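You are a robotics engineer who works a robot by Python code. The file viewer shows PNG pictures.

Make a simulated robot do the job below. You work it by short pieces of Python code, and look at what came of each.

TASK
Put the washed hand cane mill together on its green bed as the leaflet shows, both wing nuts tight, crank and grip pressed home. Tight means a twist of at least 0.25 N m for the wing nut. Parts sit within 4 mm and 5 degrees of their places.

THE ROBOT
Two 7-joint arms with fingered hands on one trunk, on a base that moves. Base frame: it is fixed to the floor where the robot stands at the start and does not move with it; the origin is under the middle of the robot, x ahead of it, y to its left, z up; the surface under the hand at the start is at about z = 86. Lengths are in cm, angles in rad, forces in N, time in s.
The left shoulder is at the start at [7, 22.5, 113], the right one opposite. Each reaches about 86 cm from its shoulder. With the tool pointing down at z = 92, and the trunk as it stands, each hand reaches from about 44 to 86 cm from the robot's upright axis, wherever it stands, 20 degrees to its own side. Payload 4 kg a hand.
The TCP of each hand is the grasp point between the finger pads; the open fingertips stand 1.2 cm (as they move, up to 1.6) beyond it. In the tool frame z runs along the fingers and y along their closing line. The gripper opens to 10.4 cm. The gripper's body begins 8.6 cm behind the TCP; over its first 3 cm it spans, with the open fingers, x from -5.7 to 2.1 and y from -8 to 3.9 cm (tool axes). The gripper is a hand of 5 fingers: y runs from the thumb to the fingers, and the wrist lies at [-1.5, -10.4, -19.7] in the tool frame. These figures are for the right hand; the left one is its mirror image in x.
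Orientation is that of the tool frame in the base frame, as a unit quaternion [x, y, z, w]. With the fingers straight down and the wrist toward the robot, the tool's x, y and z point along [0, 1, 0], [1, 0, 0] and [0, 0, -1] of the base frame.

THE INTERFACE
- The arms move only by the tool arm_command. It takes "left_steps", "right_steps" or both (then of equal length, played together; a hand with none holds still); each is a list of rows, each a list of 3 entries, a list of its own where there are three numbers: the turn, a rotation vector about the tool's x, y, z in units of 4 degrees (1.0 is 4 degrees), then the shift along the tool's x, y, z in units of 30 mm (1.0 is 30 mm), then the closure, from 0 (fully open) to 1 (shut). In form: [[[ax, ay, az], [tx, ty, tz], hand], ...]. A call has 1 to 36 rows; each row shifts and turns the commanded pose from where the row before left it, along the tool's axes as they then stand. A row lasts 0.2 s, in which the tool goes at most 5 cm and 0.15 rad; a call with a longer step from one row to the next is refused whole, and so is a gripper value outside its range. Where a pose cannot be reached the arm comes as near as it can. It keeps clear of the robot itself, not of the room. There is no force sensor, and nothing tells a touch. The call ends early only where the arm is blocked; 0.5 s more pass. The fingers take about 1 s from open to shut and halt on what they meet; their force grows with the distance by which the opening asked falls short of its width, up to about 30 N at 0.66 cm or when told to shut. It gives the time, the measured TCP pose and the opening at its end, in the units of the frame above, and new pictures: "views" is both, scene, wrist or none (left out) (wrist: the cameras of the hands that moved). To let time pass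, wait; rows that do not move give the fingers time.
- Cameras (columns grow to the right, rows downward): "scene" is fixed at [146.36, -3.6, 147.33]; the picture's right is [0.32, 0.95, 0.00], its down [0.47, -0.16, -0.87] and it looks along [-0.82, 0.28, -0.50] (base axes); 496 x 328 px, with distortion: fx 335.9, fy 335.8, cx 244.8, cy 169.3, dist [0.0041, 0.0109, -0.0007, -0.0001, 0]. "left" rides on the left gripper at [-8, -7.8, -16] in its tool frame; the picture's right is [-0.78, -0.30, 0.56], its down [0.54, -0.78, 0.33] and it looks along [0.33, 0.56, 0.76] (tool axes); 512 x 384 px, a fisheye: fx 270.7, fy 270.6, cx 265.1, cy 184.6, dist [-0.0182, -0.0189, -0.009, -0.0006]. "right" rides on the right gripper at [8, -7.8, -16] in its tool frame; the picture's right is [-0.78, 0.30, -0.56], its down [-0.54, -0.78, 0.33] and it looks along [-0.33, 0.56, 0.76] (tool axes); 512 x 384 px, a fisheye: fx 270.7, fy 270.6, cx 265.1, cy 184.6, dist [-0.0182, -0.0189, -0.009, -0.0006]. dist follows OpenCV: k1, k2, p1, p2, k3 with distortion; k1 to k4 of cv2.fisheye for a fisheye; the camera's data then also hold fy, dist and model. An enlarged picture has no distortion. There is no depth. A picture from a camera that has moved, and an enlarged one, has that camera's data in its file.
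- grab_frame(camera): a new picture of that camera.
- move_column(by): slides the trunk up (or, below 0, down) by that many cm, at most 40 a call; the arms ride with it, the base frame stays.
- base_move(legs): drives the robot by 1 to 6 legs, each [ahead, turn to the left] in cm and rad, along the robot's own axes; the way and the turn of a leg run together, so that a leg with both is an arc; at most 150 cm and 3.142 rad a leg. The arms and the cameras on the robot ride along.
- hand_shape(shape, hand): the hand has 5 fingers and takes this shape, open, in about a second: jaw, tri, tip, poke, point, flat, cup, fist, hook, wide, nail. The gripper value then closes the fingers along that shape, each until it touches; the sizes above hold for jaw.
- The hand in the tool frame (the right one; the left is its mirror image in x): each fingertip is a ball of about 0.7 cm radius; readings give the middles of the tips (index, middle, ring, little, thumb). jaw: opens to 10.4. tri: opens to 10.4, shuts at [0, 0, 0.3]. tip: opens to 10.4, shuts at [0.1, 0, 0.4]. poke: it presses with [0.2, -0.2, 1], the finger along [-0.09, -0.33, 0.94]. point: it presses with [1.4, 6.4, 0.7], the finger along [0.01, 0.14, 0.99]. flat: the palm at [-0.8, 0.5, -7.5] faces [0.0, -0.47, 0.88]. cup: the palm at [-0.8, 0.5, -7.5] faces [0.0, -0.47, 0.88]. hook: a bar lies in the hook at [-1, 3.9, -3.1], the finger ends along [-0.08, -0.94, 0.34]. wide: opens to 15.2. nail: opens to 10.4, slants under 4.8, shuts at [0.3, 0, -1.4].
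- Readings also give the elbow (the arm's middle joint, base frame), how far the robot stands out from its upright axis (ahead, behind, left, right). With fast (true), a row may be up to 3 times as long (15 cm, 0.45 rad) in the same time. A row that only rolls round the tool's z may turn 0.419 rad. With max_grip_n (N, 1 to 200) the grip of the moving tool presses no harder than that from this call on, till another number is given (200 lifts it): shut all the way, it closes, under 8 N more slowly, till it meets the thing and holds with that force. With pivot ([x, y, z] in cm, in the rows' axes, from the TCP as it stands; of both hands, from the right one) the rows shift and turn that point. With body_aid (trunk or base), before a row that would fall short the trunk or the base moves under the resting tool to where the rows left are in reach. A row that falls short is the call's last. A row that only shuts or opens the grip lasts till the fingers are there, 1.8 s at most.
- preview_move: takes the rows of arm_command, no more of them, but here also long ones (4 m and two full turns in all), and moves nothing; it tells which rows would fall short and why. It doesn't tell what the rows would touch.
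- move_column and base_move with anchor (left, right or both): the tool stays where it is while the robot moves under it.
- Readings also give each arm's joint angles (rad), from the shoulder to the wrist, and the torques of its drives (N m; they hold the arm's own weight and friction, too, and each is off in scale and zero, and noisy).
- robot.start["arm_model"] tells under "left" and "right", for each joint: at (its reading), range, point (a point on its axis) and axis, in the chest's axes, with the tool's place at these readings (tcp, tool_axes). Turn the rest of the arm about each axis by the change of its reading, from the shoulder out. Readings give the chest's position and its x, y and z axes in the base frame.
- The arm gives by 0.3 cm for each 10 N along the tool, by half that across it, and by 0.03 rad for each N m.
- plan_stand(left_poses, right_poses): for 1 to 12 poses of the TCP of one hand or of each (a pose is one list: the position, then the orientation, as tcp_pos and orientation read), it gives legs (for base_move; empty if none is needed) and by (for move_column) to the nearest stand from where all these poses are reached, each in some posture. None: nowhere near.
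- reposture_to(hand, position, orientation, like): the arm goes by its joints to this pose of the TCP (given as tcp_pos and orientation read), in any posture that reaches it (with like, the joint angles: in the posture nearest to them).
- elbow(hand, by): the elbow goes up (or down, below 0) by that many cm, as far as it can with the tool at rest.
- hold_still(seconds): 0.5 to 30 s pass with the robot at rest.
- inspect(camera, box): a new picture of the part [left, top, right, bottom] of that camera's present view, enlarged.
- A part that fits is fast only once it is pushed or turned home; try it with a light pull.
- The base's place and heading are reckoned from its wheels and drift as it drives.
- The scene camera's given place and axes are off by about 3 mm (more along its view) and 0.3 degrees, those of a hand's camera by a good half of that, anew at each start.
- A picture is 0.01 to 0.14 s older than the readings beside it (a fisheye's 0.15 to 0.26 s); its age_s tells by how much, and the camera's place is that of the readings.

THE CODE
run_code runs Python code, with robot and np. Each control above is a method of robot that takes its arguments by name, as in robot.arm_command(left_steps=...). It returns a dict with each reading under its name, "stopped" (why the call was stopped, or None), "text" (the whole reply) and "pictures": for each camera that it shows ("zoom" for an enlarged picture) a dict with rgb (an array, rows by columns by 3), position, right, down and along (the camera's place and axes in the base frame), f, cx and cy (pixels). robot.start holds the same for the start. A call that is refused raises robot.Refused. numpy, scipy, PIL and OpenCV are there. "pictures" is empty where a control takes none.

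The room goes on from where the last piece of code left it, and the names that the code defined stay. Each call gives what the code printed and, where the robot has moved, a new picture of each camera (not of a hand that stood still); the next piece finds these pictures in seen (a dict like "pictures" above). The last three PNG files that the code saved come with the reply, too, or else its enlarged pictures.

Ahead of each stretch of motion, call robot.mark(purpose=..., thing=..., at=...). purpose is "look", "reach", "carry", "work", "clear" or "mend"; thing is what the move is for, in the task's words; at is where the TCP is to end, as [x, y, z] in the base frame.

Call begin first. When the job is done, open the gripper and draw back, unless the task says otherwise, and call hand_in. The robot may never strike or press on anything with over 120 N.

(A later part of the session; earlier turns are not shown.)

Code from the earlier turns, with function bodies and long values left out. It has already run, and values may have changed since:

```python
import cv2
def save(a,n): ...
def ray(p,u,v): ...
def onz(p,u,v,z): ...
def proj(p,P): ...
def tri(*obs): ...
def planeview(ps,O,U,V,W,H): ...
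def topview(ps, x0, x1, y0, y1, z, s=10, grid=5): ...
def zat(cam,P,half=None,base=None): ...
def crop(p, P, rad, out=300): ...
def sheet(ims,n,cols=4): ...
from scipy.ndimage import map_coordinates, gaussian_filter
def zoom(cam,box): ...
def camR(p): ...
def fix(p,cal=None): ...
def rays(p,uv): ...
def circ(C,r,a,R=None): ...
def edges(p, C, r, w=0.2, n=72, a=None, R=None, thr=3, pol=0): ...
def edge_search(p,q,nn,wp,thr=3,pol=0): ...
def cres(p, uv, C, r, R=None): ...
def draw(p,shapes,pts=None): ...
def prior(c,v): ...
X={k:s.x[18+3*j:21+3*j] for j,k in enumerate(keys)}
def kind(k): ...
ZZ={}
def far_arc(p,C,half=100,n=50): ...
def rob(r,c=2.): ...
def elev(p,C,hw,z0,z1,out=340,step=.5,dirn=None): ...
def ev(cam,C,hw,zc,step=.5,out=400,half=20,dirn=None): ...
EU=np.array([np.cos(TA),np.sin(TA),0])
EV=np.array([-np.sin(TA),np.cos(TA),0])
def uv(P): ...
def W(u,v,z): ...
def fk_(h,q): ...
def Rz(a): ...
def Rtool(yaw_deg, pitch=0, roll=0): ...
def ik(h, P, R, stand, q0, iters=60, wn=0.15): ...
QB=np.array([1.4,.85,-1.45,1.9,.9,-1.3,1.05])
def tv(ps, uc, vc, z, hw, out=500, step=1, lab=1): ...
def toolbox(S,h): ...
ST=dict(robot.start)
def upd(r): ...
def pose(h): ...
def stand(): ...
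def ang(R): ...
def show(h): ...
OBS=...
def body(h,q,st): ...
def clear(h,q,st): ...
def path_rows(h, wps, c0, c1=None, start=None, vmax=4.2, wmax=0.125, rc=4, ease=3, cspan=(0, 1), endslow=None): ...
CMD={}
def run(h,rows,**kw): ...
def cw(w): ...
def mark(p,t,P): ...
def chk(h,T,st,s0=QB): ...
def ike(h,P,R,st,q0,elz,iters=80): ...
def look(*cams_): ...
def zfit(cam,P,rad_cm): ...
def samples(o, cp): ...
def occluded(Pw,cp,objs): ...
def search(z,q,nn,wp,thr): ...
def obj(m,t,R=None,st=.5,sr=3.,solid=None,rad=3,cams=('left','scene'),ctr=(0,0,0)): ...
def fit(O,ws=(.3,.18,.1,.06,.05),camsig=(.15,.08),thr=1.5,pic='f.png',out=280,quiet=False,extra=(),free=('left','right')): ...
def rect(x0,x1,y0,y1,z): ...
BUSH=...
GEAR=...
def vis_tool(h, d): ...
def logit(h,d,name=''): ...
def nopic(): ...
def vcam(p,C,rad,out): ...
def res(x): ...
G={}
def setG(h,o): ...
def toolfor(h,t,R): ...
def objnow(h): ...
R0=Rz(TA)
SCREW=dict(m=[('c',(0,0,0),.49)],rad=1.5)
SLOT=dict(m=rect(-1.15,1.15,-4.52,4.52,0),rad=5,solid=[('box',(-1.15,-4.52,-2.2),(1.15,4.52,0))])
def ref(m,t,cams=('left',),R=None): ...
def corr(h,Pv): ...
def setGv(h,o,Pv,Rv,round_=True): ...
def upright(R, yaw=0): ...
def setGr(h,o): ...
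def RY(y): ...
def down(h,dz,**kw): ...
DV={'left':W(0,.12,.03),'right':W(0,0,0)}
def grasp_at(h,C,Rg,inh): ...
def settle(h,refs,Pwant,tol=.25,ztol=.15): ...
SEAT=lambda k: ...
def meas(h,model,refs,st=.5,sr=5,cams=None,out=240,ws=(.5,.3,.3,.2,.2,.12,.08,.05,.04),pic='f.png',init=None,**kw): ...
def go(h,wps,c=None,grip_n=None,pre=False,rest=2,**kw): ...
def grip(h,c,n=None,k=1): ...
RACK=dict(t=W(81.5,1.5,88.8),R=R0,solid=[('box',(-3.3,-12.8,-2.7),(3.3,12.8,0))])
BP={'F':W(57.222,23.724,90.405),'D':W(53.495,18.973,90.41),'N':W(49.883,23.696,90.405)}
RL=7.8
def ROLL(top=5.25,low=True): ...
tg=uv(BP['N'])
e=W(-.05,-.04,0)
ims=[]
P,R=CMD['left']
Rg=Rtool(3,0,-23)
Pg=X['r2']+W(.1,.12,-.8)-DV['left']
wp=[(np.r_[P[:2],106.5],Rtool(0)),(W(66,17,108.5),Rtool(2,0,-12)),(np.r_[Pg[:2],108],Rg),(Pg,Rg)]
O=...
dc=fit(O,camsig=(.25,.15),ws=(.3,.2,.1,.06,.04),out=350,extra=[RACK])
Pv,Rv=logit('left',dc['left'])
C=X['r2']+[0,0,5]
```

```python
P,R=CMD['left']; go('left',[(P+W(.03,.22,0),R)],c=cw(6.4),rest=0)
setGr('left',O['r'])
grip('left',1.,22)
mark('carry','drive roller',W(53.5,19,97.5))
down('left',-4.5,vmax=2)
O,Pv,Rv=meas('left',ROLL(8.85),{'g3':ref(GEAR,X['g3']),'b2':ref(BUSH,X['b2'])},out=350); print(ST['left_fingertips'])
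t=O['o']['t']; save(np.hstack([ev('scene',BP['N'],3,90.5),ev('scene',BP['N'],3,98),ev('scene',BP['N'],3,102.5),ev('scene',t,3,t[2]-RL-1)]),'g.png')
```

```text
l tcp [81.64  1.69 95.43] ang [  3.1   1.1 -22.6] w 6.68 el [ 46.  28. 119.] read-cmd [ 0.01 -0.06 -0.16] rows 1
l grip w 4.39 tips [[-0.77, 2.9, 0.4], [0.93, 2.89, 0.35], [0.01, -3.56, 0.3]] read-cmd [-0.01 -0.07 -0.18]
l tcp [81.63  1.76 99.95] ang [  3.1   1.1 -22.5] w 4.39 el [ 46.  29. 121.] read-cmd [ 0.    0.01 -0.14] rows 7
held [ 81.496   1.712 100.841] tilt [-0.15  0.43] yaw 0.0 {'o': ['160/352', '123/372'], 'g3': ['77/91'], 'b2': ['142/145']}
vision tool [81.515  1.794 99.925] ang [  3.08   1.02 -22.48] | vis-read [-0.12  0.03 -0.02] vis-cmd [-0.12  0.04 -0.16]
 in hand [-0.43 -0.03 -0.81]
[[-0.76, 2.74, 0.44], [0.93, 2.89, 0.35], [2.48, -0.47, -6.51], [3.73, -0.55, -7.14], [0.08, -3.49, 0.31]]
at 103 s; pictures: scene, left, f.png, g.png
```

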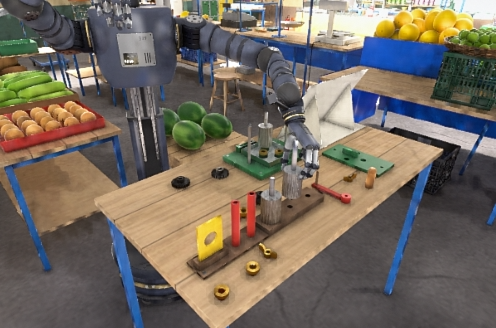

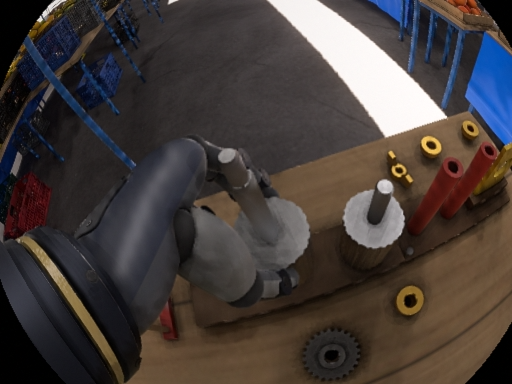

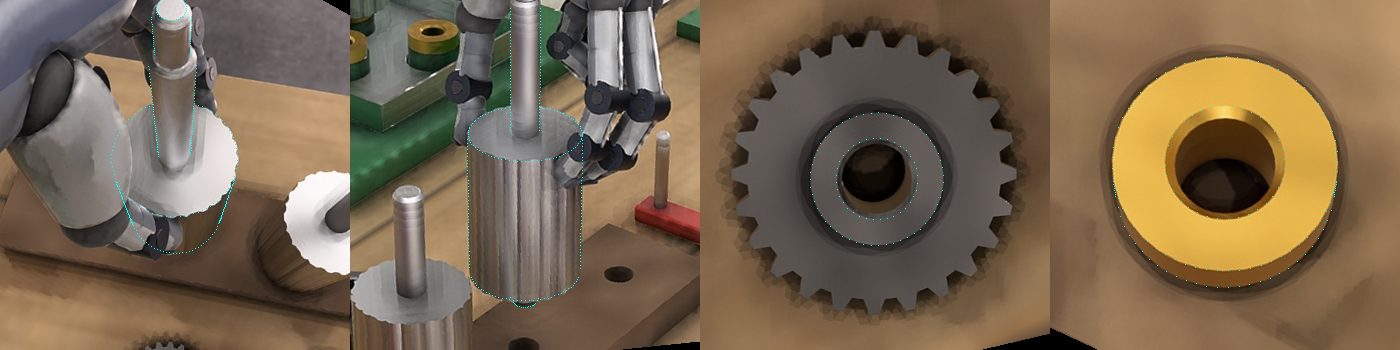

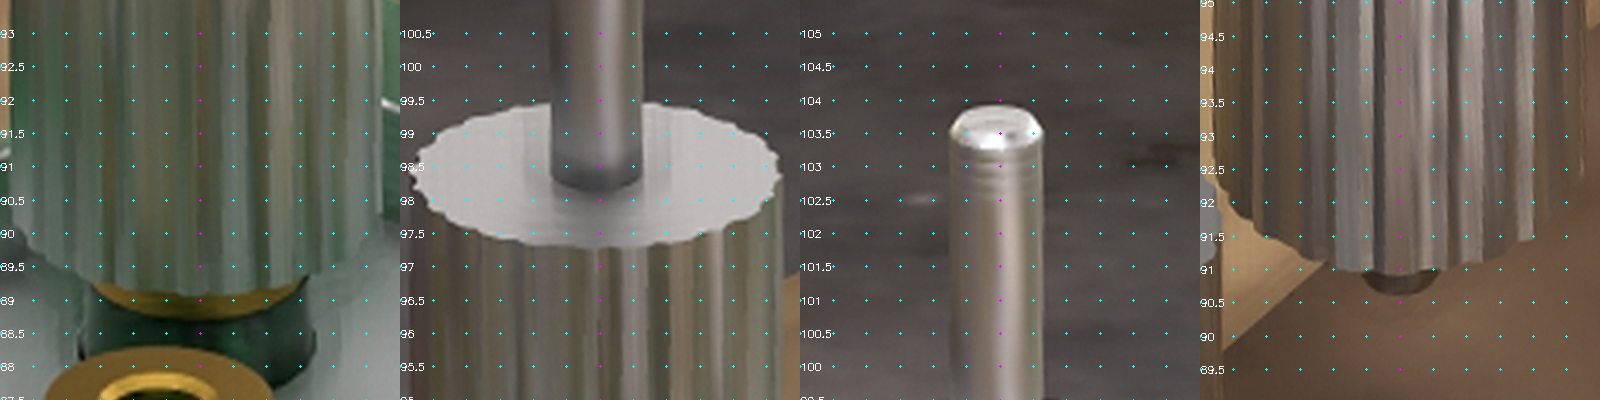

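```python
RL=8.0
def ROLL(top=5.3,low=True):
    m=[('c',(0,0,0),2.73),('s',(0,0),2.76,-RL+.2,-.3),('c',(0,0,-RL),2.73,'near'),('s',(0,0),.7,.15,5.0 if top<6 else 6.6)]
    if low: m+=[('s',(0,0),.7,-RL-1.6,-RL-.1),('c',(0,0,-RL-1.8),.56,'near')]
    m+=[('c',(0,0,top),.55)] if top<6 else [('c',(0,0,top),.37),('s',(0,0),.5,7.1,8.6)]
    return dict(m=m,solid=[((0,0),2.72,-RL,0),((0,0),.7,-RL-1.7,min(top,6.8))],rad=8.5,ctr=(0,0,-2.3))
setGv('left',O['o'],Pv,Rv); tg=uv(BP['D']); D=DV['left']; Ry=RY(7)
go('left',[toolfor('left',W(72,13,103),RY(4)),toolfor('left',W(62,tg[1]-.3,103),Ry),toolfor('left',W(tg[0],tg[1]-.15,102.5)-D,Ry),toolfor('left',W(tg[0],tg[1]-.1,100.8)-D,Ry)],endslow=.5,vmax=3.6)
RN=lambda:dict(t=np.r_[BP['N'][:2],98.4],R=R0,solid=ROLL()['solid'])
O,Pv,Rv=meas('left',ROLL(8.85),{'s2':ref(SCREW,X['s2']),'s3':ref(SCREW,X['s3']),'slot':ref(SLOT,W(44.05,19.03,90.3))},out=350,extra=[RN()]); print(tg)
o=O['o']; print('tip',uv(o['t']+o['R']@[0,0,-9.8]),ST['left_joint angles'])
C=W(51,22,102); save(np.hstack([ev('scene',BP['D'],3,91.5),crop(fix(zfit('scene',C,9)),C,9,400)]),'g.png')
```

```text
l tcp [53.46 18.91 99.74] ang [  9.8   3.6 -21.8] w 4.41 el [ 26.  49. 131.] read-cmd [-0.04  0.05 -0.18] rows 17
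held [ 53.424  18.794 100.706] tilt [0.15 0.67] yaw 7.0 {'o': ['172/352', '120/380'], 's2': ['36/36'], 's3': ['34/36'], 'slot': ['133/136']}
vision tool [53.454 18.876 99.951] ang [  9.7    3.62 -21.4 ] | vis-read [-0.   -0.03  0.21] vis-cmd [-0.05  0.01  0.04]
 in hand [-0.36 -0.04 -0.67]
[53.495 18.973 90.41 ]
tip [53.399 18.678 90.906] [1.073, 1.772, -1.569, 2.316, 0.538, -0.705, 1.817]
at 106 s; pictures: scene, left, f.png, g.png
```

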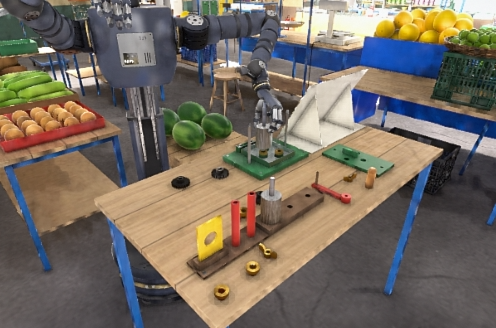

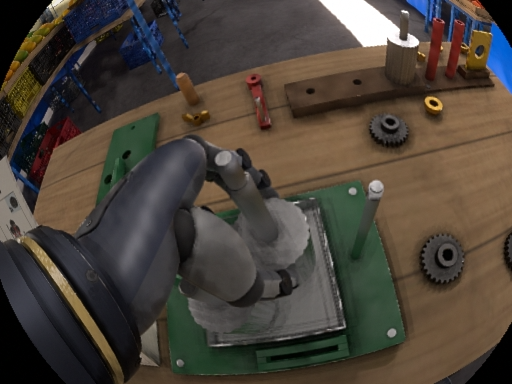

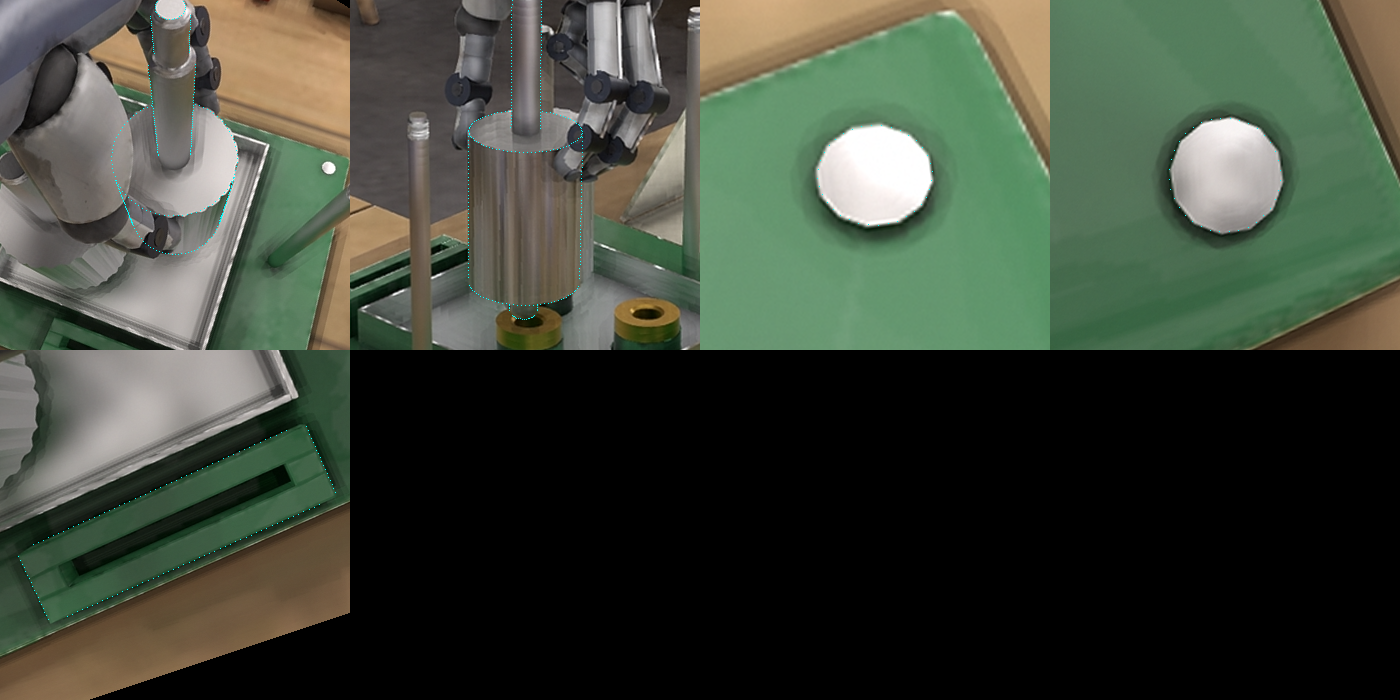

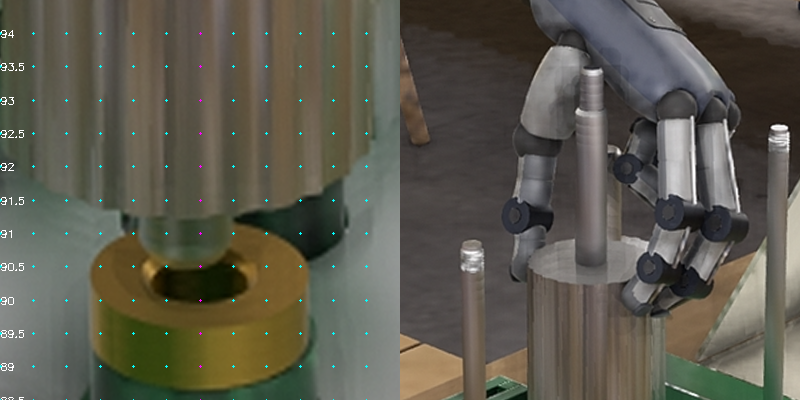

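```python
setGr('left',O['o'])
go('left',[toolfor('left',W(tg[0],tg[1],100.4),R0),toolfor('left',W(tg[0],tg[1],98.5),R0)],vmax=.8,rc=.12,wmax=.06)
O,Pv,Rv=meas('left',ROLL(8.85,False),{'s2':ref(SCREW,X['s2']),'slot':ref(SLOT,W(44.05,19.03,90.3))},out=300,extra=[RN()],pic=None)
if O['o']['t'][2]<98.75 and abs(O['o']['R'][2,2])>.9997:
    mark('clear','drive roller',CMD['left'][0]+[0,0,12])
    grip('left',cw(6.4))
    P,R=CMD['left']; Rg=Rtool(-10); X['r3']=W(81.48,-6.98,96.37)
    Pg=grasp_at('left',X['r3'],Rg,[-.1,-.1,-.85]); mark('reach','roller',Pg)
    go('left',[(np.r_[P[:2],110.5],R),(W(68,7,109),Rtool(-3,0,-8)),(np.r_[Pg[:2],105],Rg),(Pg,Rg)],c=cw(7.8),cspan=(.25,.7),endslow=.5,rc=2.5)
    look('left','scene')
    O={'r':obj(ROLL(5.3,False),X['r3'],st=.05,sr=.01),'b2':ref(BUSH,X['b2']),'D':obj(ROLL(8.85,False),np.r_[BP['D'][:2],98.4],st=(.03,.03,.3),sr=(1,1,.01),cams=('scene',))}
    dc=fit(O,camsig=(.25,.15),ws=(.3,.2,.1,.06,.04),out=300,extra=[RACK]); Pv,Rv=logit('left',dc['left']); print(Rv.T@(O['r']['t']-Pv))
```

```text
l tcp [53.45 19.01 97.79] ang [ 10.2   3.6 -21.1] w 4.39 el [ 27.  49. 130.] read-cmd [-0.12 -0.04  0.08] rows 8
held [53.406 18.954 98.524] tilt [0.01 0.08] yaw -0.0 {'o': ['174/352', '148/354'], 's2': ['36/36'], 'slot': ['134/136']}
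vision tool [53.418 19.146 97.826] ang [ 10.23   3.49 -20.81] | vis-read [-0.03  0.13  0.04] vis-cmd [-0.16  0.09  0.11]
 in hand [-0.43 -0.05 -0.58]
l grip w 6.48 tips [[-0.89, 3.87, 0.37], [0.82, 3.86, 0.45], [0.05, -3.96, 0.34]] read-cmd [-0.05 -0.12 -0.12]
l tcp [81.7  -7.05 95.55] ang [-10.   -0.   -0.2] w 7.88 el [ 47.  15. 119.] read-cmd [ 0.11 -0.05 -0.  ] rows 21
r [81.519 -6.984 96.351] tilt [0. 0.] yaw -0.0 {'left': '124/275', 'scene': '105/277'}
b2 [73.476 -9.75  88.218] tilt [-0. -0.] yaw -0.0 {'left': '140/145'}
D [53.476 18.954 98.422] tilt [0.62 0.01] yaw -0.0 {'scene': '22/354'}
 cam left [-0.32  0.03  0.02] [-0.04  0.08 -0.04]
vision tool [81.548 -6.922 95.553] ang [-9.82 -0.3  -0.03] | vis-read [-0.15  0.13  0.  ] vis-cmd [-0.05  0.08  0.  ]
[-0.067 -0.022 -0.798]
at 114 s; pictures: scene, left, f.png
```

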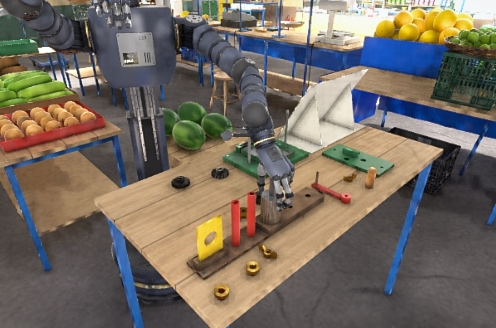

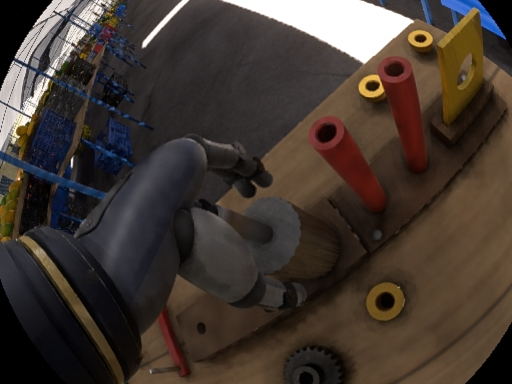

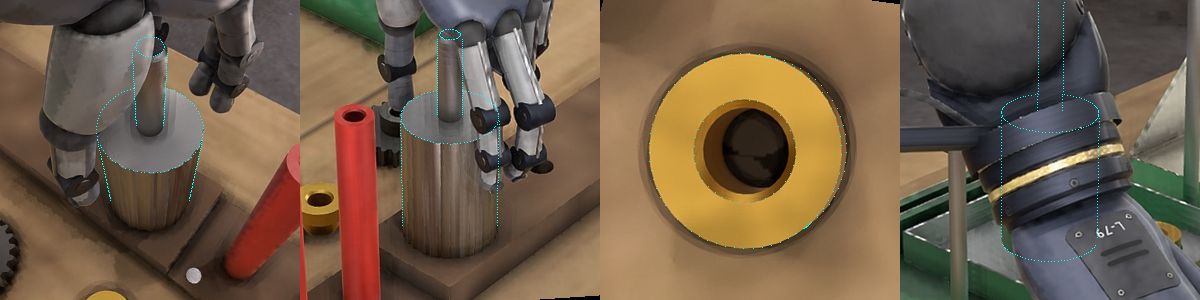

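```python
setGv('left',O['r'],Pv,Rv)
grip('left',1.,22)
tg=uv(BP['F']); D=DV['left']; Ry=RY(4); mark('carry','roller',W(tg[0],tg[1],97.6)); t,_=objnow('left')
go('left',[toolfor('left',np.r_[t[:2],103],R0),toolfor('left',W(70,17,103.5),RY(3)),toolfor('left',W(65,tg[1]+.3,103),Ry),toolfor('left',W(tg[0]+.2,tg[1]+.15,102.5)-D,Ry),toolfor('left',W(tg[0]+.1,tg[1]+.1,100.9)-D,Ry)],endslow=.5,vmax=3.6,rc=2.5)
RD_=lambda:dict(t=np.r_[BP['D'][:2],98.4],R=R0,solid=ROLL(8.85)['solid'])
O,Pv,Rv=meas('left',ROLL(),{'s2':ref(SCREW,X['s2']),'s3':ref(SCREW,X['s3']),'g1':ref(GEAR,X['g1'])},out=350,extra=[RN(),RD_()]); print(tg)
o=O['o']; print('tip',uv(o['t']+o['R']@[0,0,-9.8]),ST['left_joint angles'])
C=W(54,22,101); save(np.hstack([ev('scene',BP['F'],3,91.5),crop(fix(zfit('scene',C,10)),C,10,400)]),'g.png')
```

```text
l grip w 4.88 tips [[-0.87, 2.86, 0.4], [0.96, 2.91, 0.35], [0.04, -3.51, 0.32]] read-cmd [ 0.12 -0.15 -0.16]
l tcp [ 57.29  23.67 100.06] ang [-5.7 -0.2 -0.1] w 4.27 el [ 28.  48. 130.] read-cmd [-0.06 -0.12 -0.07] rows 21
held [ 57.261  23.706 100.891] tilt [0.19 0.55] yaw 4.0 {'o': ['85/275', '190/346'], 's2': ['36/36'], 's3': ['36/36'], 'g1': ['8/91']}
vision tool [ 57.251  23.713 100.107] ang [-5.76 -0.19  0.02] | vis-read [-0.04  0.04  0.05] vis-cmd [-0.1  -0.07 -0.02]
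 in hand [-0.01  0.01 -0.78]
[57.222 23.724 90.405]
tip [57.229 23.611 91.092] [0.962, 1.709, -1.309, 2.166, 0.833, -0.867, 1.131]
at 120 s; pictures: scene, left, f.png, g.png
```

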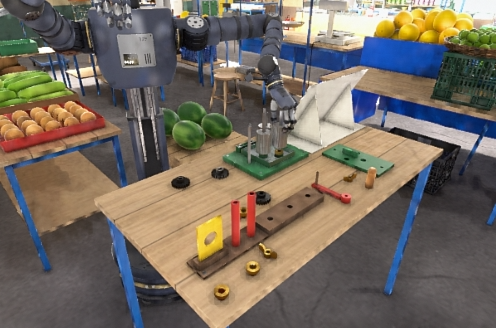

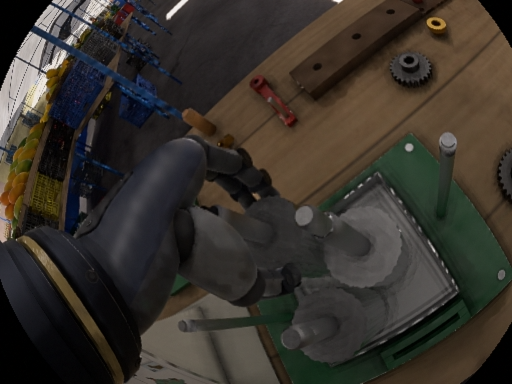

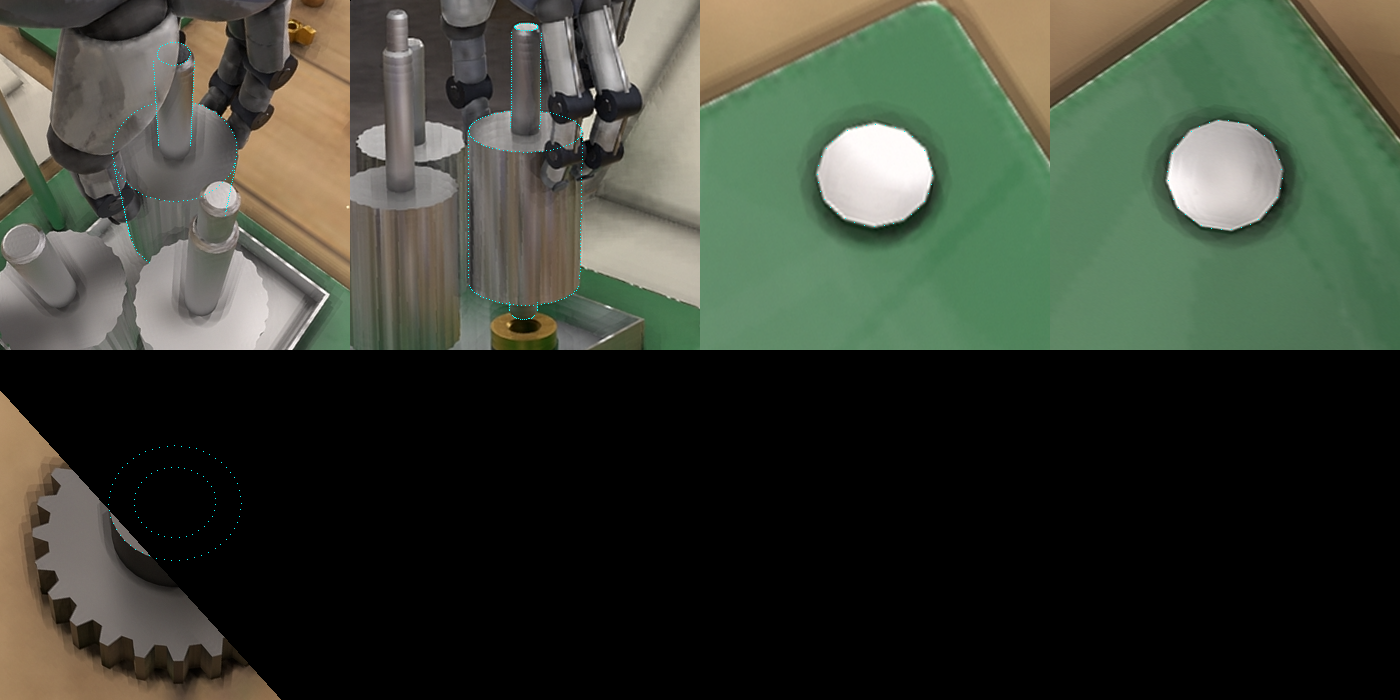

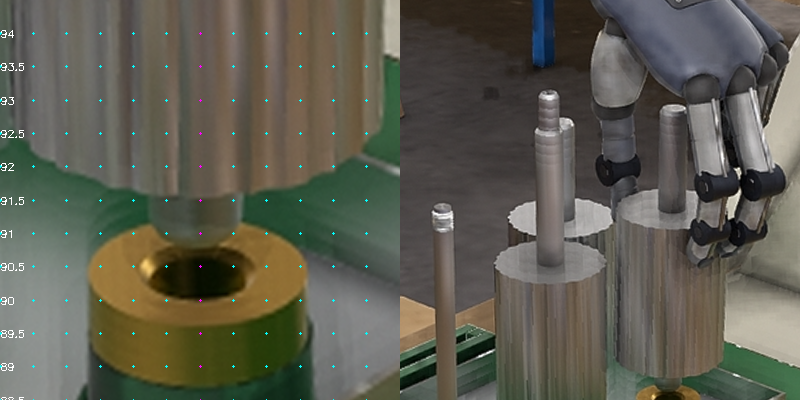

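```python
setGr('left',O['o']); e=W(-.03,-.03,0)
go('left',[toolfor('left',W(tg[0],tg[1],100.4)+e,R0),toolfor('left',W(tg[0],tg[1],98.5)+e,R0)],vmax=.8,rc=.12,wmax=.06)
O,Pv,Rv=meas('left',ROLL(5.3,False),{'s2':ref(SCREW,X['s2']),'s3':ref(SCREW,X['s3'])},out=300,extra=[RN(),RD_()],pic=None)
OBS.update({'D':((53.5,19),107.3,.7),'N':((49.85,23.7),103.7,.7),'F':((57.2,23.7),103.7,.7)}); [OBS.pop(k) for k in('r1','r2','r3')]
for n,P,yw in [('g1',(50.2,.5,88.5),-10),('g2',(46.1,-13.3,88.5),-25),('g3',(71,.2,88.5),0),('g3',(71,.2,88.5),30),('g3',(71,.2,88.5),(15,-12)),('g3',(71,.2,88.5),(30,-10))]:
    q,err,mg,pts=ike('left',W(*P),Rtool(*np.atleast_1d(yw)),stand(),QB,115); print(n,yw,'err %.1f mg %.2f(j%d) el %s'%(err,mg.min(),mg.argmin()+1,np.round(uv(pts[3]))),clear('left',q,stand()))
def polar(p,t,R,r0=2.4,r1=3.7,dz=-1.2,nr=80,na=720):
    a=np.arange(na)*2*np.pi/na; rr=np.linspace(r0,r1,nr); P=np.stack([rr[:,None]*np.cos(a),rr[:,None]*np.sin(a),np.full((nr,na),dz)],-1)@R.T+t
    q=proj(p,P.reshape(-1,3)).reshape(nr,na,2).astype(np.float32); return cv2.remap(p['rgb'],q[...,0],q[...,1],cv2.INTER_LINEAR)
ims=[polar(fix(ZZ[k,'right']),X[k],R0,na=1080) for k in('g1','g2','g3')]
for im in ims:
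    s_=im[40:50].astype(float).mean((0,2)); f=np.abs(np.fft.rfft(s_-s_.mean())); print(np.argsort(-f[10:])[:3]+10)
save(np.vstack(ims),'f.png')
```

```text
l tcp [57.31 23.73 97.82] ang [-5.7 -0.3  0.5] w 4.27 el [ 28.  48. 129.] read-cmd [ 0.03 -0.06  0.08] rows 8
held [57.22  23.761 98.479] tilt [ 0.28 -0.01] yaw 0.0 {'o': ['89/233', '176/318'], 's2': ['36/36'], 's3': ['36/36']}
vision tool [57.468 23.829 97.916] ang [-5.77 -0.08  0.55] | vis-read [0.16 0.1  0.1 ] vis-cmd [0.19 0.05 0.17]
 in hand [-0.09 -0.24 -0.56]
g1 -10 err 0.0 mg 0.38(j4) el [ 41.  34. 115.] ('postR', np.float64(6.1))
g2 -25 err 0.0 mg 0.54(j4) el [ 46.  22. 115.] ('D', np.float64(4.4))
g3 0 err 0.0 mg 0.89(j6) el [ 45.  27. 115.] ('D', np.float64(0.1))
g3 30 err 0.0 mg 0.56(j6) el [ 46.  22. 115.] ('D', np.float64(1.8))
g3 (15, -12) err 0.0 mg 0.71(j6) el [ 46.  24. 115.] ('D', np.float64(1.1))
g3 (30, -10) err 0.0 mg 0.60(j6) el [ 46.  22. 115.] ('D', np.float64(1.6))
[24 48 23]
[24 25 23]
[24 48 25]
at 123 s; pictures: scene, left, f.png
```

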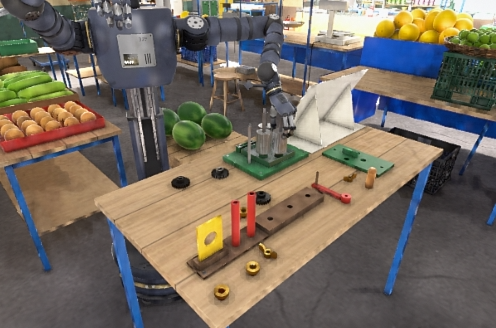

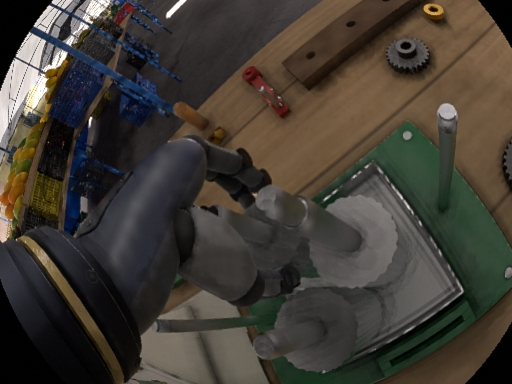

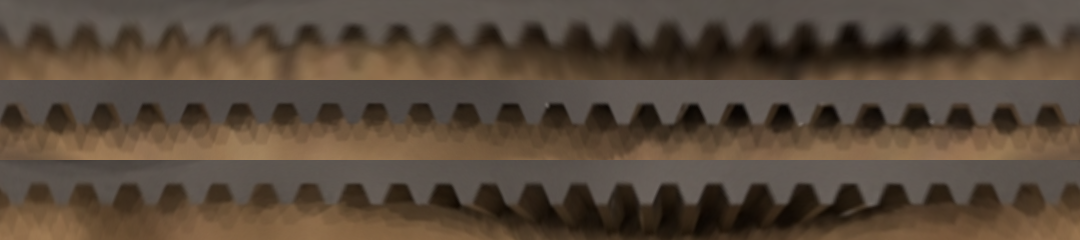

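```python
def pol(r,a,z): return (r*np.cos(np.radians(a)),r*np.sin(np.radians(a)),z)
tm=[]
for k in range(24):
    a=15*k; tm+=[('l',pol(2.8,a-5,-1.2),pol(3.11,a-2.1,-1.2)),('l',pol(3.12,a-2,-1.2),pol(3.12,a+2,-1.2)),('l',pol(3.11,a+2.1,-1.2),pol(2.8,a+5,-1.2)),('l',pol(2.78,a+5.2,-1.2),pol(2.78,a+9.8,-1.2))]
GEAR['m']=[('c',(0,0,0),1.397),('c',(0,0,0),.87)]
GEART=dict(m=GEAR['m']+tm,solid=[((0,0),1.397,-1.2,0),((0,0),2.75,-2.4,-1.2)],rad=3.8,ctr=(0,0,-1))
def phase(p,t,R=None):
    # tooth direction (deg from the table's u axis, mod 15) by matching the tooth outline to picture edges
    R=R0 if R is None else upright(R); best=[]
    z=p; o=dict(m=tm,t=t,R=R); P,T=samples(o,p['position'])
    f=np.sqrt(p['rgb'].astype(np.float32)*255); gx=gaussian_filter(f,(1.5,1.5,0),order=(0,1,0)); gy=gaussian_filter(f,(1.5,1.5,0),order=(1,0,0))
    ph=np.arange(0,15,.25)
    for a in ph:
        Ra=R@Rz(np.radians(a)); q=proj(p,P@Ra.T+t); tt=proj(p,(P+.01*T)@Ra.T+t)-q; tt/=np.linalg.norm(tt,axis=1)[:,None]
        g=[map_coordinates(gx[...,k],[q[:,1],q[:,0]],order=1)*tt[:,1]-map_coordinates(gy[...,k],[q[:,1],q[:,0]],order=1)*tt[:,0] for k in range(3)]
        best.append(np.minimum(np.linalg.norm(g,axis=0),8).mean())
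    best=np.array(best); return ph[best.argmax()],round(best.max()/np.median(best),2)
mark('clear','roller',CMD['left'][0]+[0,0,12])
grip('left',cw(6.0))
P,R=CMD['left']; Rg=Rtool(-8)
Pg=grasp_at('left',X['g1'],Rg,[-.05,-.15,0.]); mark('reach','gear',Pg)
go('left',[(np.r_[P[:2],111],R),(W(51,2,110),Rg),(Pg,Rg)],c=cw(4.6),cspan=(.3,.7),endslow=.5,rc=3)
look('left','scene')
ph=phase(fix(zfit('left',X['g1'],3.8)),X['g1']); print(ph)
O={'g':obj(GEART,X['g1'],RY(ph[0]),st=.004,sr=(.01,.01,2)),'g2':ref(GEAR,X['g2'])}
dc=fit(O,camsig=(.25,.15),ws=(.2,.1,.06,.04),out=350); Pv,Rv=logit('left',dc['left']); print(Rv.T@(O['g']['t']-Pv))
```

```text
l grip w 5.82 tips [[-0.89, 3.7, 0.39], [0.96, 3.73, 0.42], [0.09, -3.71, 0.25]] read-cmd [-0.13 -0.14  0.04]
l tcp [50.31  0.33 88.48] ang [-7.8 -0.   0.3] w 4.58 el [ 40.  34. 114.] read-cmd [-0.02 -0.15 -0.06] rows 20
(np.float64(3.75), np.float64(1.39))
g [50.177  0.548 88.511] tilt [-0.  0.] yaw 5.53 {'left': '291/475', 'scene': '180/421'}
g2 [ 46.14  -13.291  88.517] tilt [ 0. -0.] yaw 0.0 {'left': '64/91'}
 cam left [ 0.19 -0.07  0.01] [-0.05  0.03  0.1 ]
vision tool [50.433  0.388 88.443] ang [-7.94  0.17  0.24] | vis-read [ 0.12  0.06 -0.04] vis-cmd [ 0.1  -0.09 -0.1 ]
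[ 0.124 -0.276 -0.068]
at 129 s; pictures: scene, left, f.png
```

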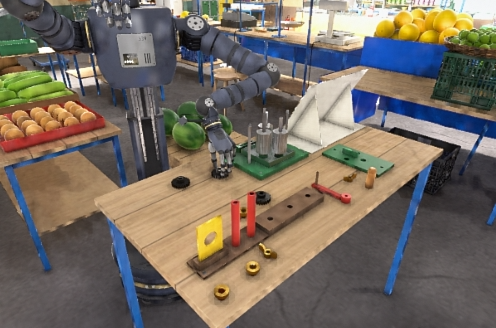

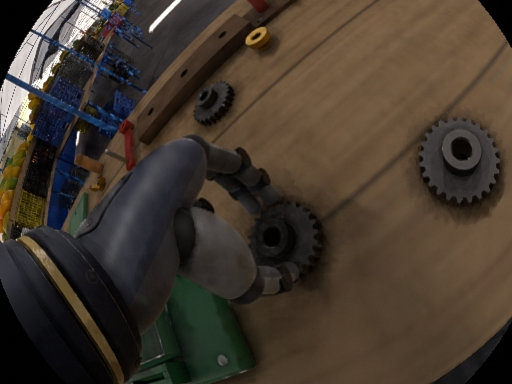

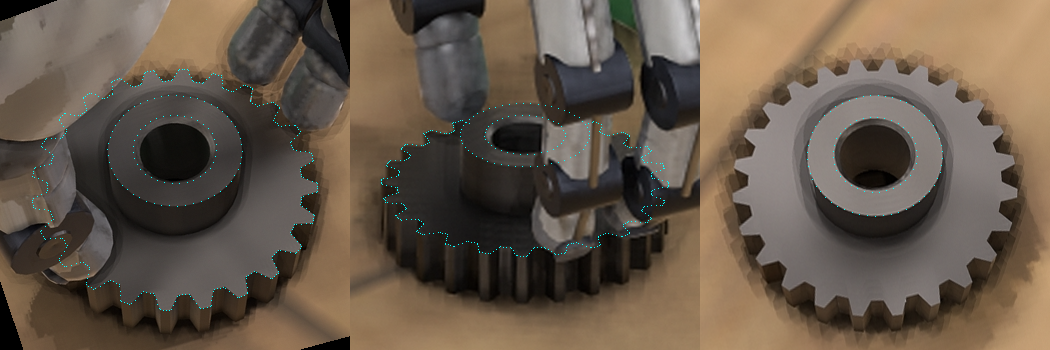

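```python
setGv('left',O['g'],Pv,Rv,False); G['left']=(np.array([0,-.05,-.07]),G['left'][1]); y0=5.53
grip('left',1.,10)
tg=uv(BP['D']); D=DV['left']=W(0,0,-.03); mark('carry','gear',W(tg[0],tg[1],100.8)); t,_=objnow('left'); Ry=RY(y0+8)
go('left',[toolfor('left',np.r_[t[:2],110.5],RY(y0)),toolfor('left',W(tg[0],tg[1],111.6),Ry),toolfor('left',W(tg[0],tg[1],110.2)-D,Ry)],endslow=.5,rc=4)
RP={k:np.r_[BP[k][:2],98.4] for k in BP}
def rref(k,cams=('left','scene')): return obj(ROLL(8.85 if k=='D' else 5.3,False),RP[k],st=(.04,.04,.01),sr=(.4,.4,.01),cams=cams)
O,Pv,Rv=meas('left',GEART,{'D':rref('D'),'s2':ref(SCREW,X['s2']),'s3':ref(SCREW,X['s3'])},out=350,syaw=4,extra=[RN()],ws=(.3,.2,.2,.12,.08,.05,.04))
d=O['D']; print('shaft top',uv(d['t']+d['R']@[0,0,8.85]),uv(d['t']))
```

```text
l grip w 1.89 tips [[-0.9, 1.46, 0.42], [0.86, 1.42, 0.46], [-0.03, -2.04, 0.28]] read-cmd [-0.03 -0.14 -0.05]
l tcp [ 53.5   19.02 109.93] ang [-0.2  0.2 -0. ] w 1.88 el [ 29.  48. 130.] read-cmd [-0.05  0.05 -0.23] rows 17
held [ 53.58   18.975 110.104] tilt [ 0.74 -0.41] yaw 16.1 {'o': ['262/475', '58/416'], 'D': ['133/239', '170/312'], 's2': ['36/36'], 's3': ['35/36']}
vision tool [ 53.474  19.194 110.083] ang [-0.22  0.14  0.16] | vis-read [-0.03  0.17  0.15] vis-cmd [-0.07  0.22 -0.08]
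 in hand [-0.22  0.11 -0.02]
shaft top [ 53.471  18.932 107.253] [53.421 18.938 98.403]
at 134 s; pictures: scene, left, f.png
```

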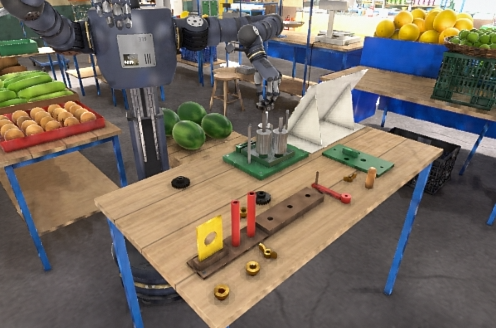

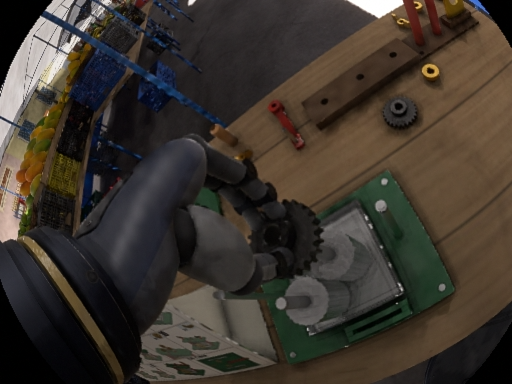

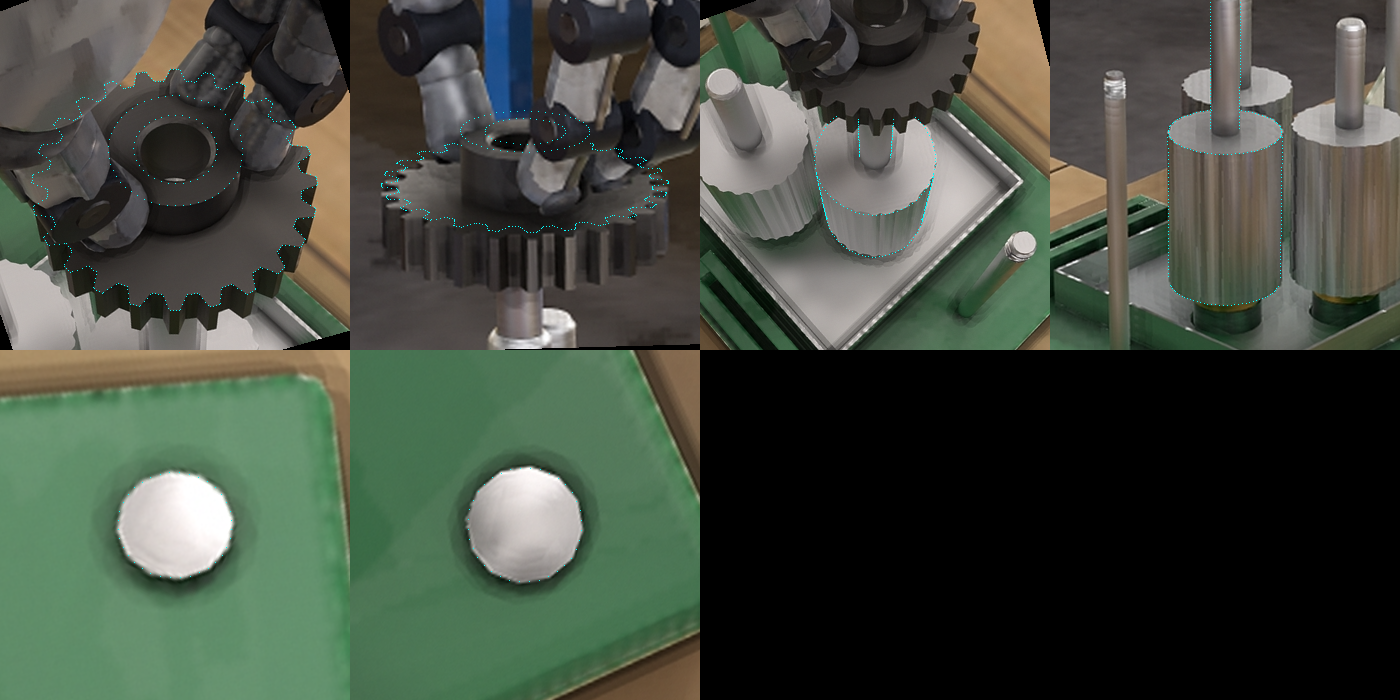

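```python
setGr('left',O['o']); tu,tv_=53.45,18.93
go('left',[toolfor('left',W(tu,tv_,109.7),R0),toolfor('left',W(tu,tv_,100.95),R0)],vmax=1.3,rc=.2,wmax=.06,ease=4)
t,R=objnow('left')
O,Pv,Rv=meas('left',GEART,{'s2':ref(SCREW,X['s2']),'s3':ref(SCREW,X['s3'])},out=350,syaw=4,init=(t,RY(16.1)),ws=(.3,.2,.2,.12,.08,.05,.04))
```

```text
l tcp [ 53.46  18.89 100.94] ang [-0.2  0.8 -0. ] w 1.94 el [ 30.  47. 129.] read-cmd [ 0.05 -0.04 -0.07] rows 13
held [ 53.44   18.976 100.838] tilt [-0.83  0.08] yaw 17.1 {'o': ['227/475', '171/416'], 's2': ['36/36'], 's3': ['36/36']}
vision tool [ 53.421  19.024 101.037] ang [-0.21  0.99  0.12] | vis-read [-0.04  0.14  0.1 ] vis-cmd [0.01 0.09 0.03]
 in hand [-0.05  0.02  0.2 ]
at 137 s; pictures: scene, left, f.png
```

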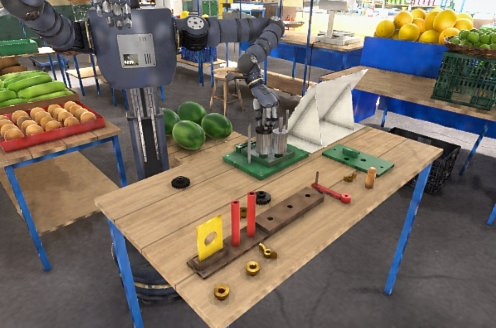

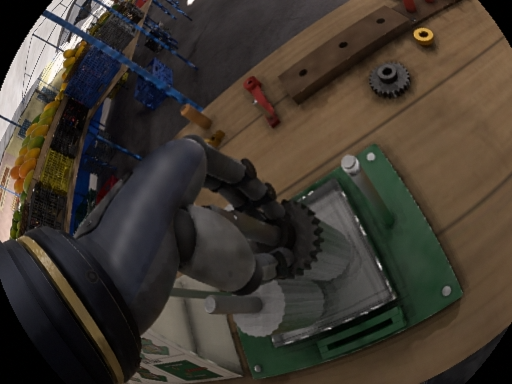

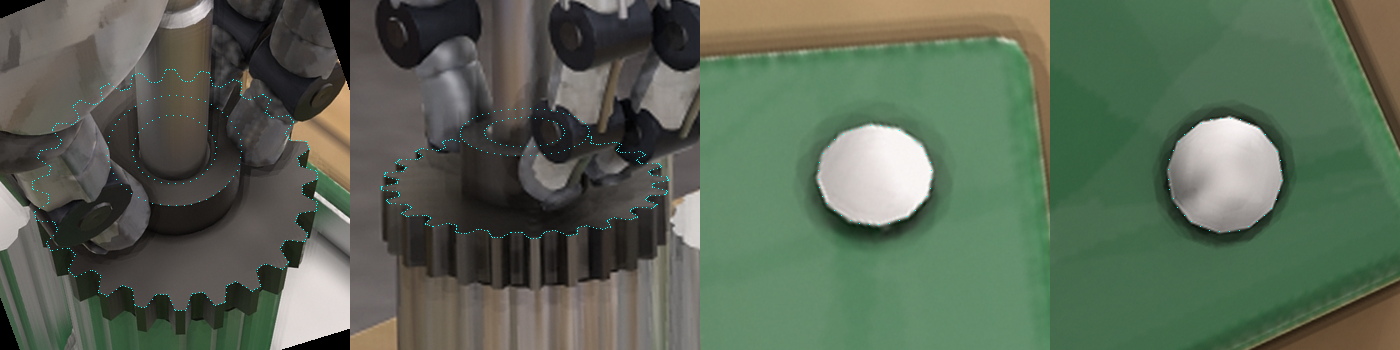

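```python
mark('clear','gear',CMD['left'][0]+[0,0,10])
grip('left',cw(4.0))
P,R=CMD['left']; Rg=Rtool(-18)
Pg=grasp_at('left',X['g2'],Rg,[0.05,-.15,0.]); mark('reach','gear',Pg)
go('left',[(np.r_[P[:2],111.5],R),(W(49,-3,108),Rtool(-10)),(Pg+[0,0,7],Rg),(Pg,Rg)],c=cw(4.6),cspan=(.3,.7),endslow=.5,rc=2.5)
look('left','scene')
O={'g':obj(GEAR,X['g2'],st=.004,sr=.01,cams=('left',))}
dc=fit(O,camsig=(.15,.1),ws=(.3,.2,.1,.06),pic=None,quiet=True)
ph=phase(fix(fix(zfit('left',X['g2'],3.8)),dc['left']),X['g2']); print(ph)
O={'g':obj(GEART,X['g2'],RY(ph[0]),st=.004,sr=(.01,.01,2)),'D':obj(GEART,W(53.45,18.95,100.8),RY(17),st=(.05,.05,.1),sr=(.3,.3,3),cams=('scene',))}
dc=fit(O,camsig=(.25,.15),ws=(.2,.1,.06,.04),out=300); Pv,Rv=logit('left',dc['left']); print(Rv.T@(O['g']['t']-Pv))
```

```text
l grip w 3.92 tips [[-0.93, 2.65, 0.45], [0.94, 2.69, 0.48], [0.0, -2.78, 0.25]] read-cmd [-0.09 -0.11  0.05]
l tcp [ 46.15 -13.55  88.48] ang [-17.9  -0.2  -0.1] w 4.4 el [ 43.  21. 111.] read-cmd [-0.12 -0.17 -0.07] rows 20
(np.float64(12.75), np.float64(1.97))
g [ 46.141 -13.29   88.517] tilt [-0.  0.] yaw 12.52 {'left': '287/475', 'scene': '156/423'}
D [ 53.43   18.948 100.807] tilt [-0.06  0.11] yaw 16.78 {'scene': '224/416'}
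 cam left [-0.07  0.04  0.09] [-0.12  0.15  0.07]
vision tool [ 46.143 -13.337  88.438] ang [-17.91  -0.3   -0.02] | vis-read [-0.    0.22 -0.04] vis-cmd [-0.13  0.05 -0.11]
[ 0.044 -0.017 -0.079]
at 143 s; pictures: scene, left, f.png
```

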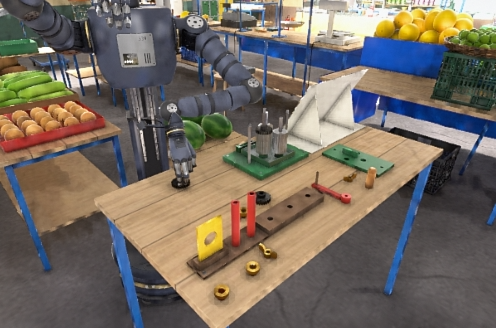

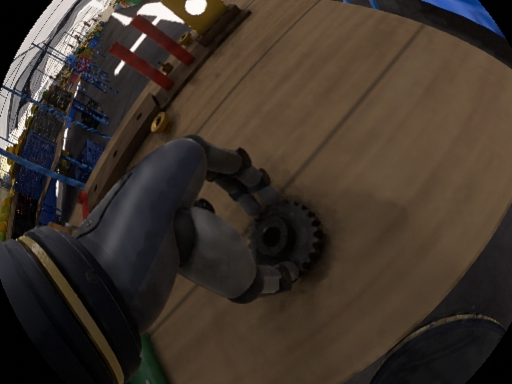

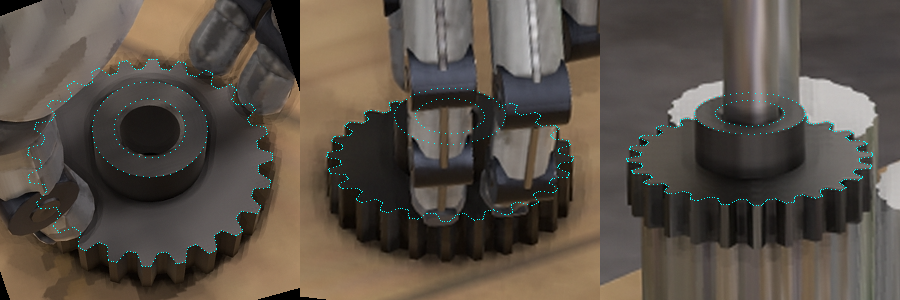

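```python
GD=O['D']; setGv('left',O['g'],Pv,Rv,False); G['left']=(np.array([-.1,.05,0]),G['left'][1]); y0=12.52
grip('left',1.,10)
tg=uv(BP['N']); mark('carry','gear',W(tg[0],tg[1],100.8)); t,_=objnow('left'); Ry=RY(y0+20)
go('left',[toolfor('left',np.r_[t[:2],97],RY(y0)),toolfor('left',W(47.5,3,110.5),RY(y0+10)),toolfor('left',W(tg[0]-.5,tg[1]+.3,111),Ry),toolfor('left',W(tg[0],tg[1],106.7),Ry)],endslow=.5,rc=3)
def gref(o,cams=('left','scene')): return obj(GEART,o['t'],o['R'],st=(.04,.04,.01),sr=(.2,.2,2),cams=cams)
O,Pv,Rv=meas('left',GEART,{'N':rref('N'),'D':gref(GD),'s2':ref(SCREW,X['s2']),'s3':ref(SCREW,X['s3'])},out=300,syaw=4,extra=[RD_()],ws=(.3,.2,.2,.12,.08,.05,.04))
def yaw(o): x_=o['R'][:,0]; return np.degrees(np.arctan2(x_@EV,x_@EU))
d=O['N']; print('shaft top',uv(d['t']+d['R']@[0,0,5.3]),uv(d['t']),'D',uv(O['D']['t']),yaw(O['D']))
```

```text
l grip w 1.91 tips [[-0.93, 1.43, 0.43], [0.87, 1.47, 0.48], [0.07, -2.16, 0.23]] read-cmd [-0.1  -0.12 -0.04]
l tcp [ 47.98   6.73 110.41] ang [-6.4 -0.6  0.1] w 1.75 el [ 40.  40. 124.] read-cmd [ -1.85 -17.07   3.71] rows 20
held [ 49.922  23.6   106.718] tilt [-1.09  4.08] yaw 29.8 {'o': ['30/432', '51/416'], 'N': ['107/259', '78/144'], 'D': ['16/422', '226/397'], 's2': ['21/36'], 's3': ['36/36']}
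vision tool [ 47.938   6.644 110.311] ang [-6.68 -0.27  0.32] | vis-read [-0.04 -0.08 -0.1 ] vis-cmd [ -1.89 -17.15   3.61]
 in hand [17.05  0.02  3.68]
shaft top [ 49.761  23.612 103.69 ] [49.788 23.667 98.39 ] D [ 53.444  18.855 100.813] 16.778545816197244
at 147 s; pictures: scene, left, f.png
```

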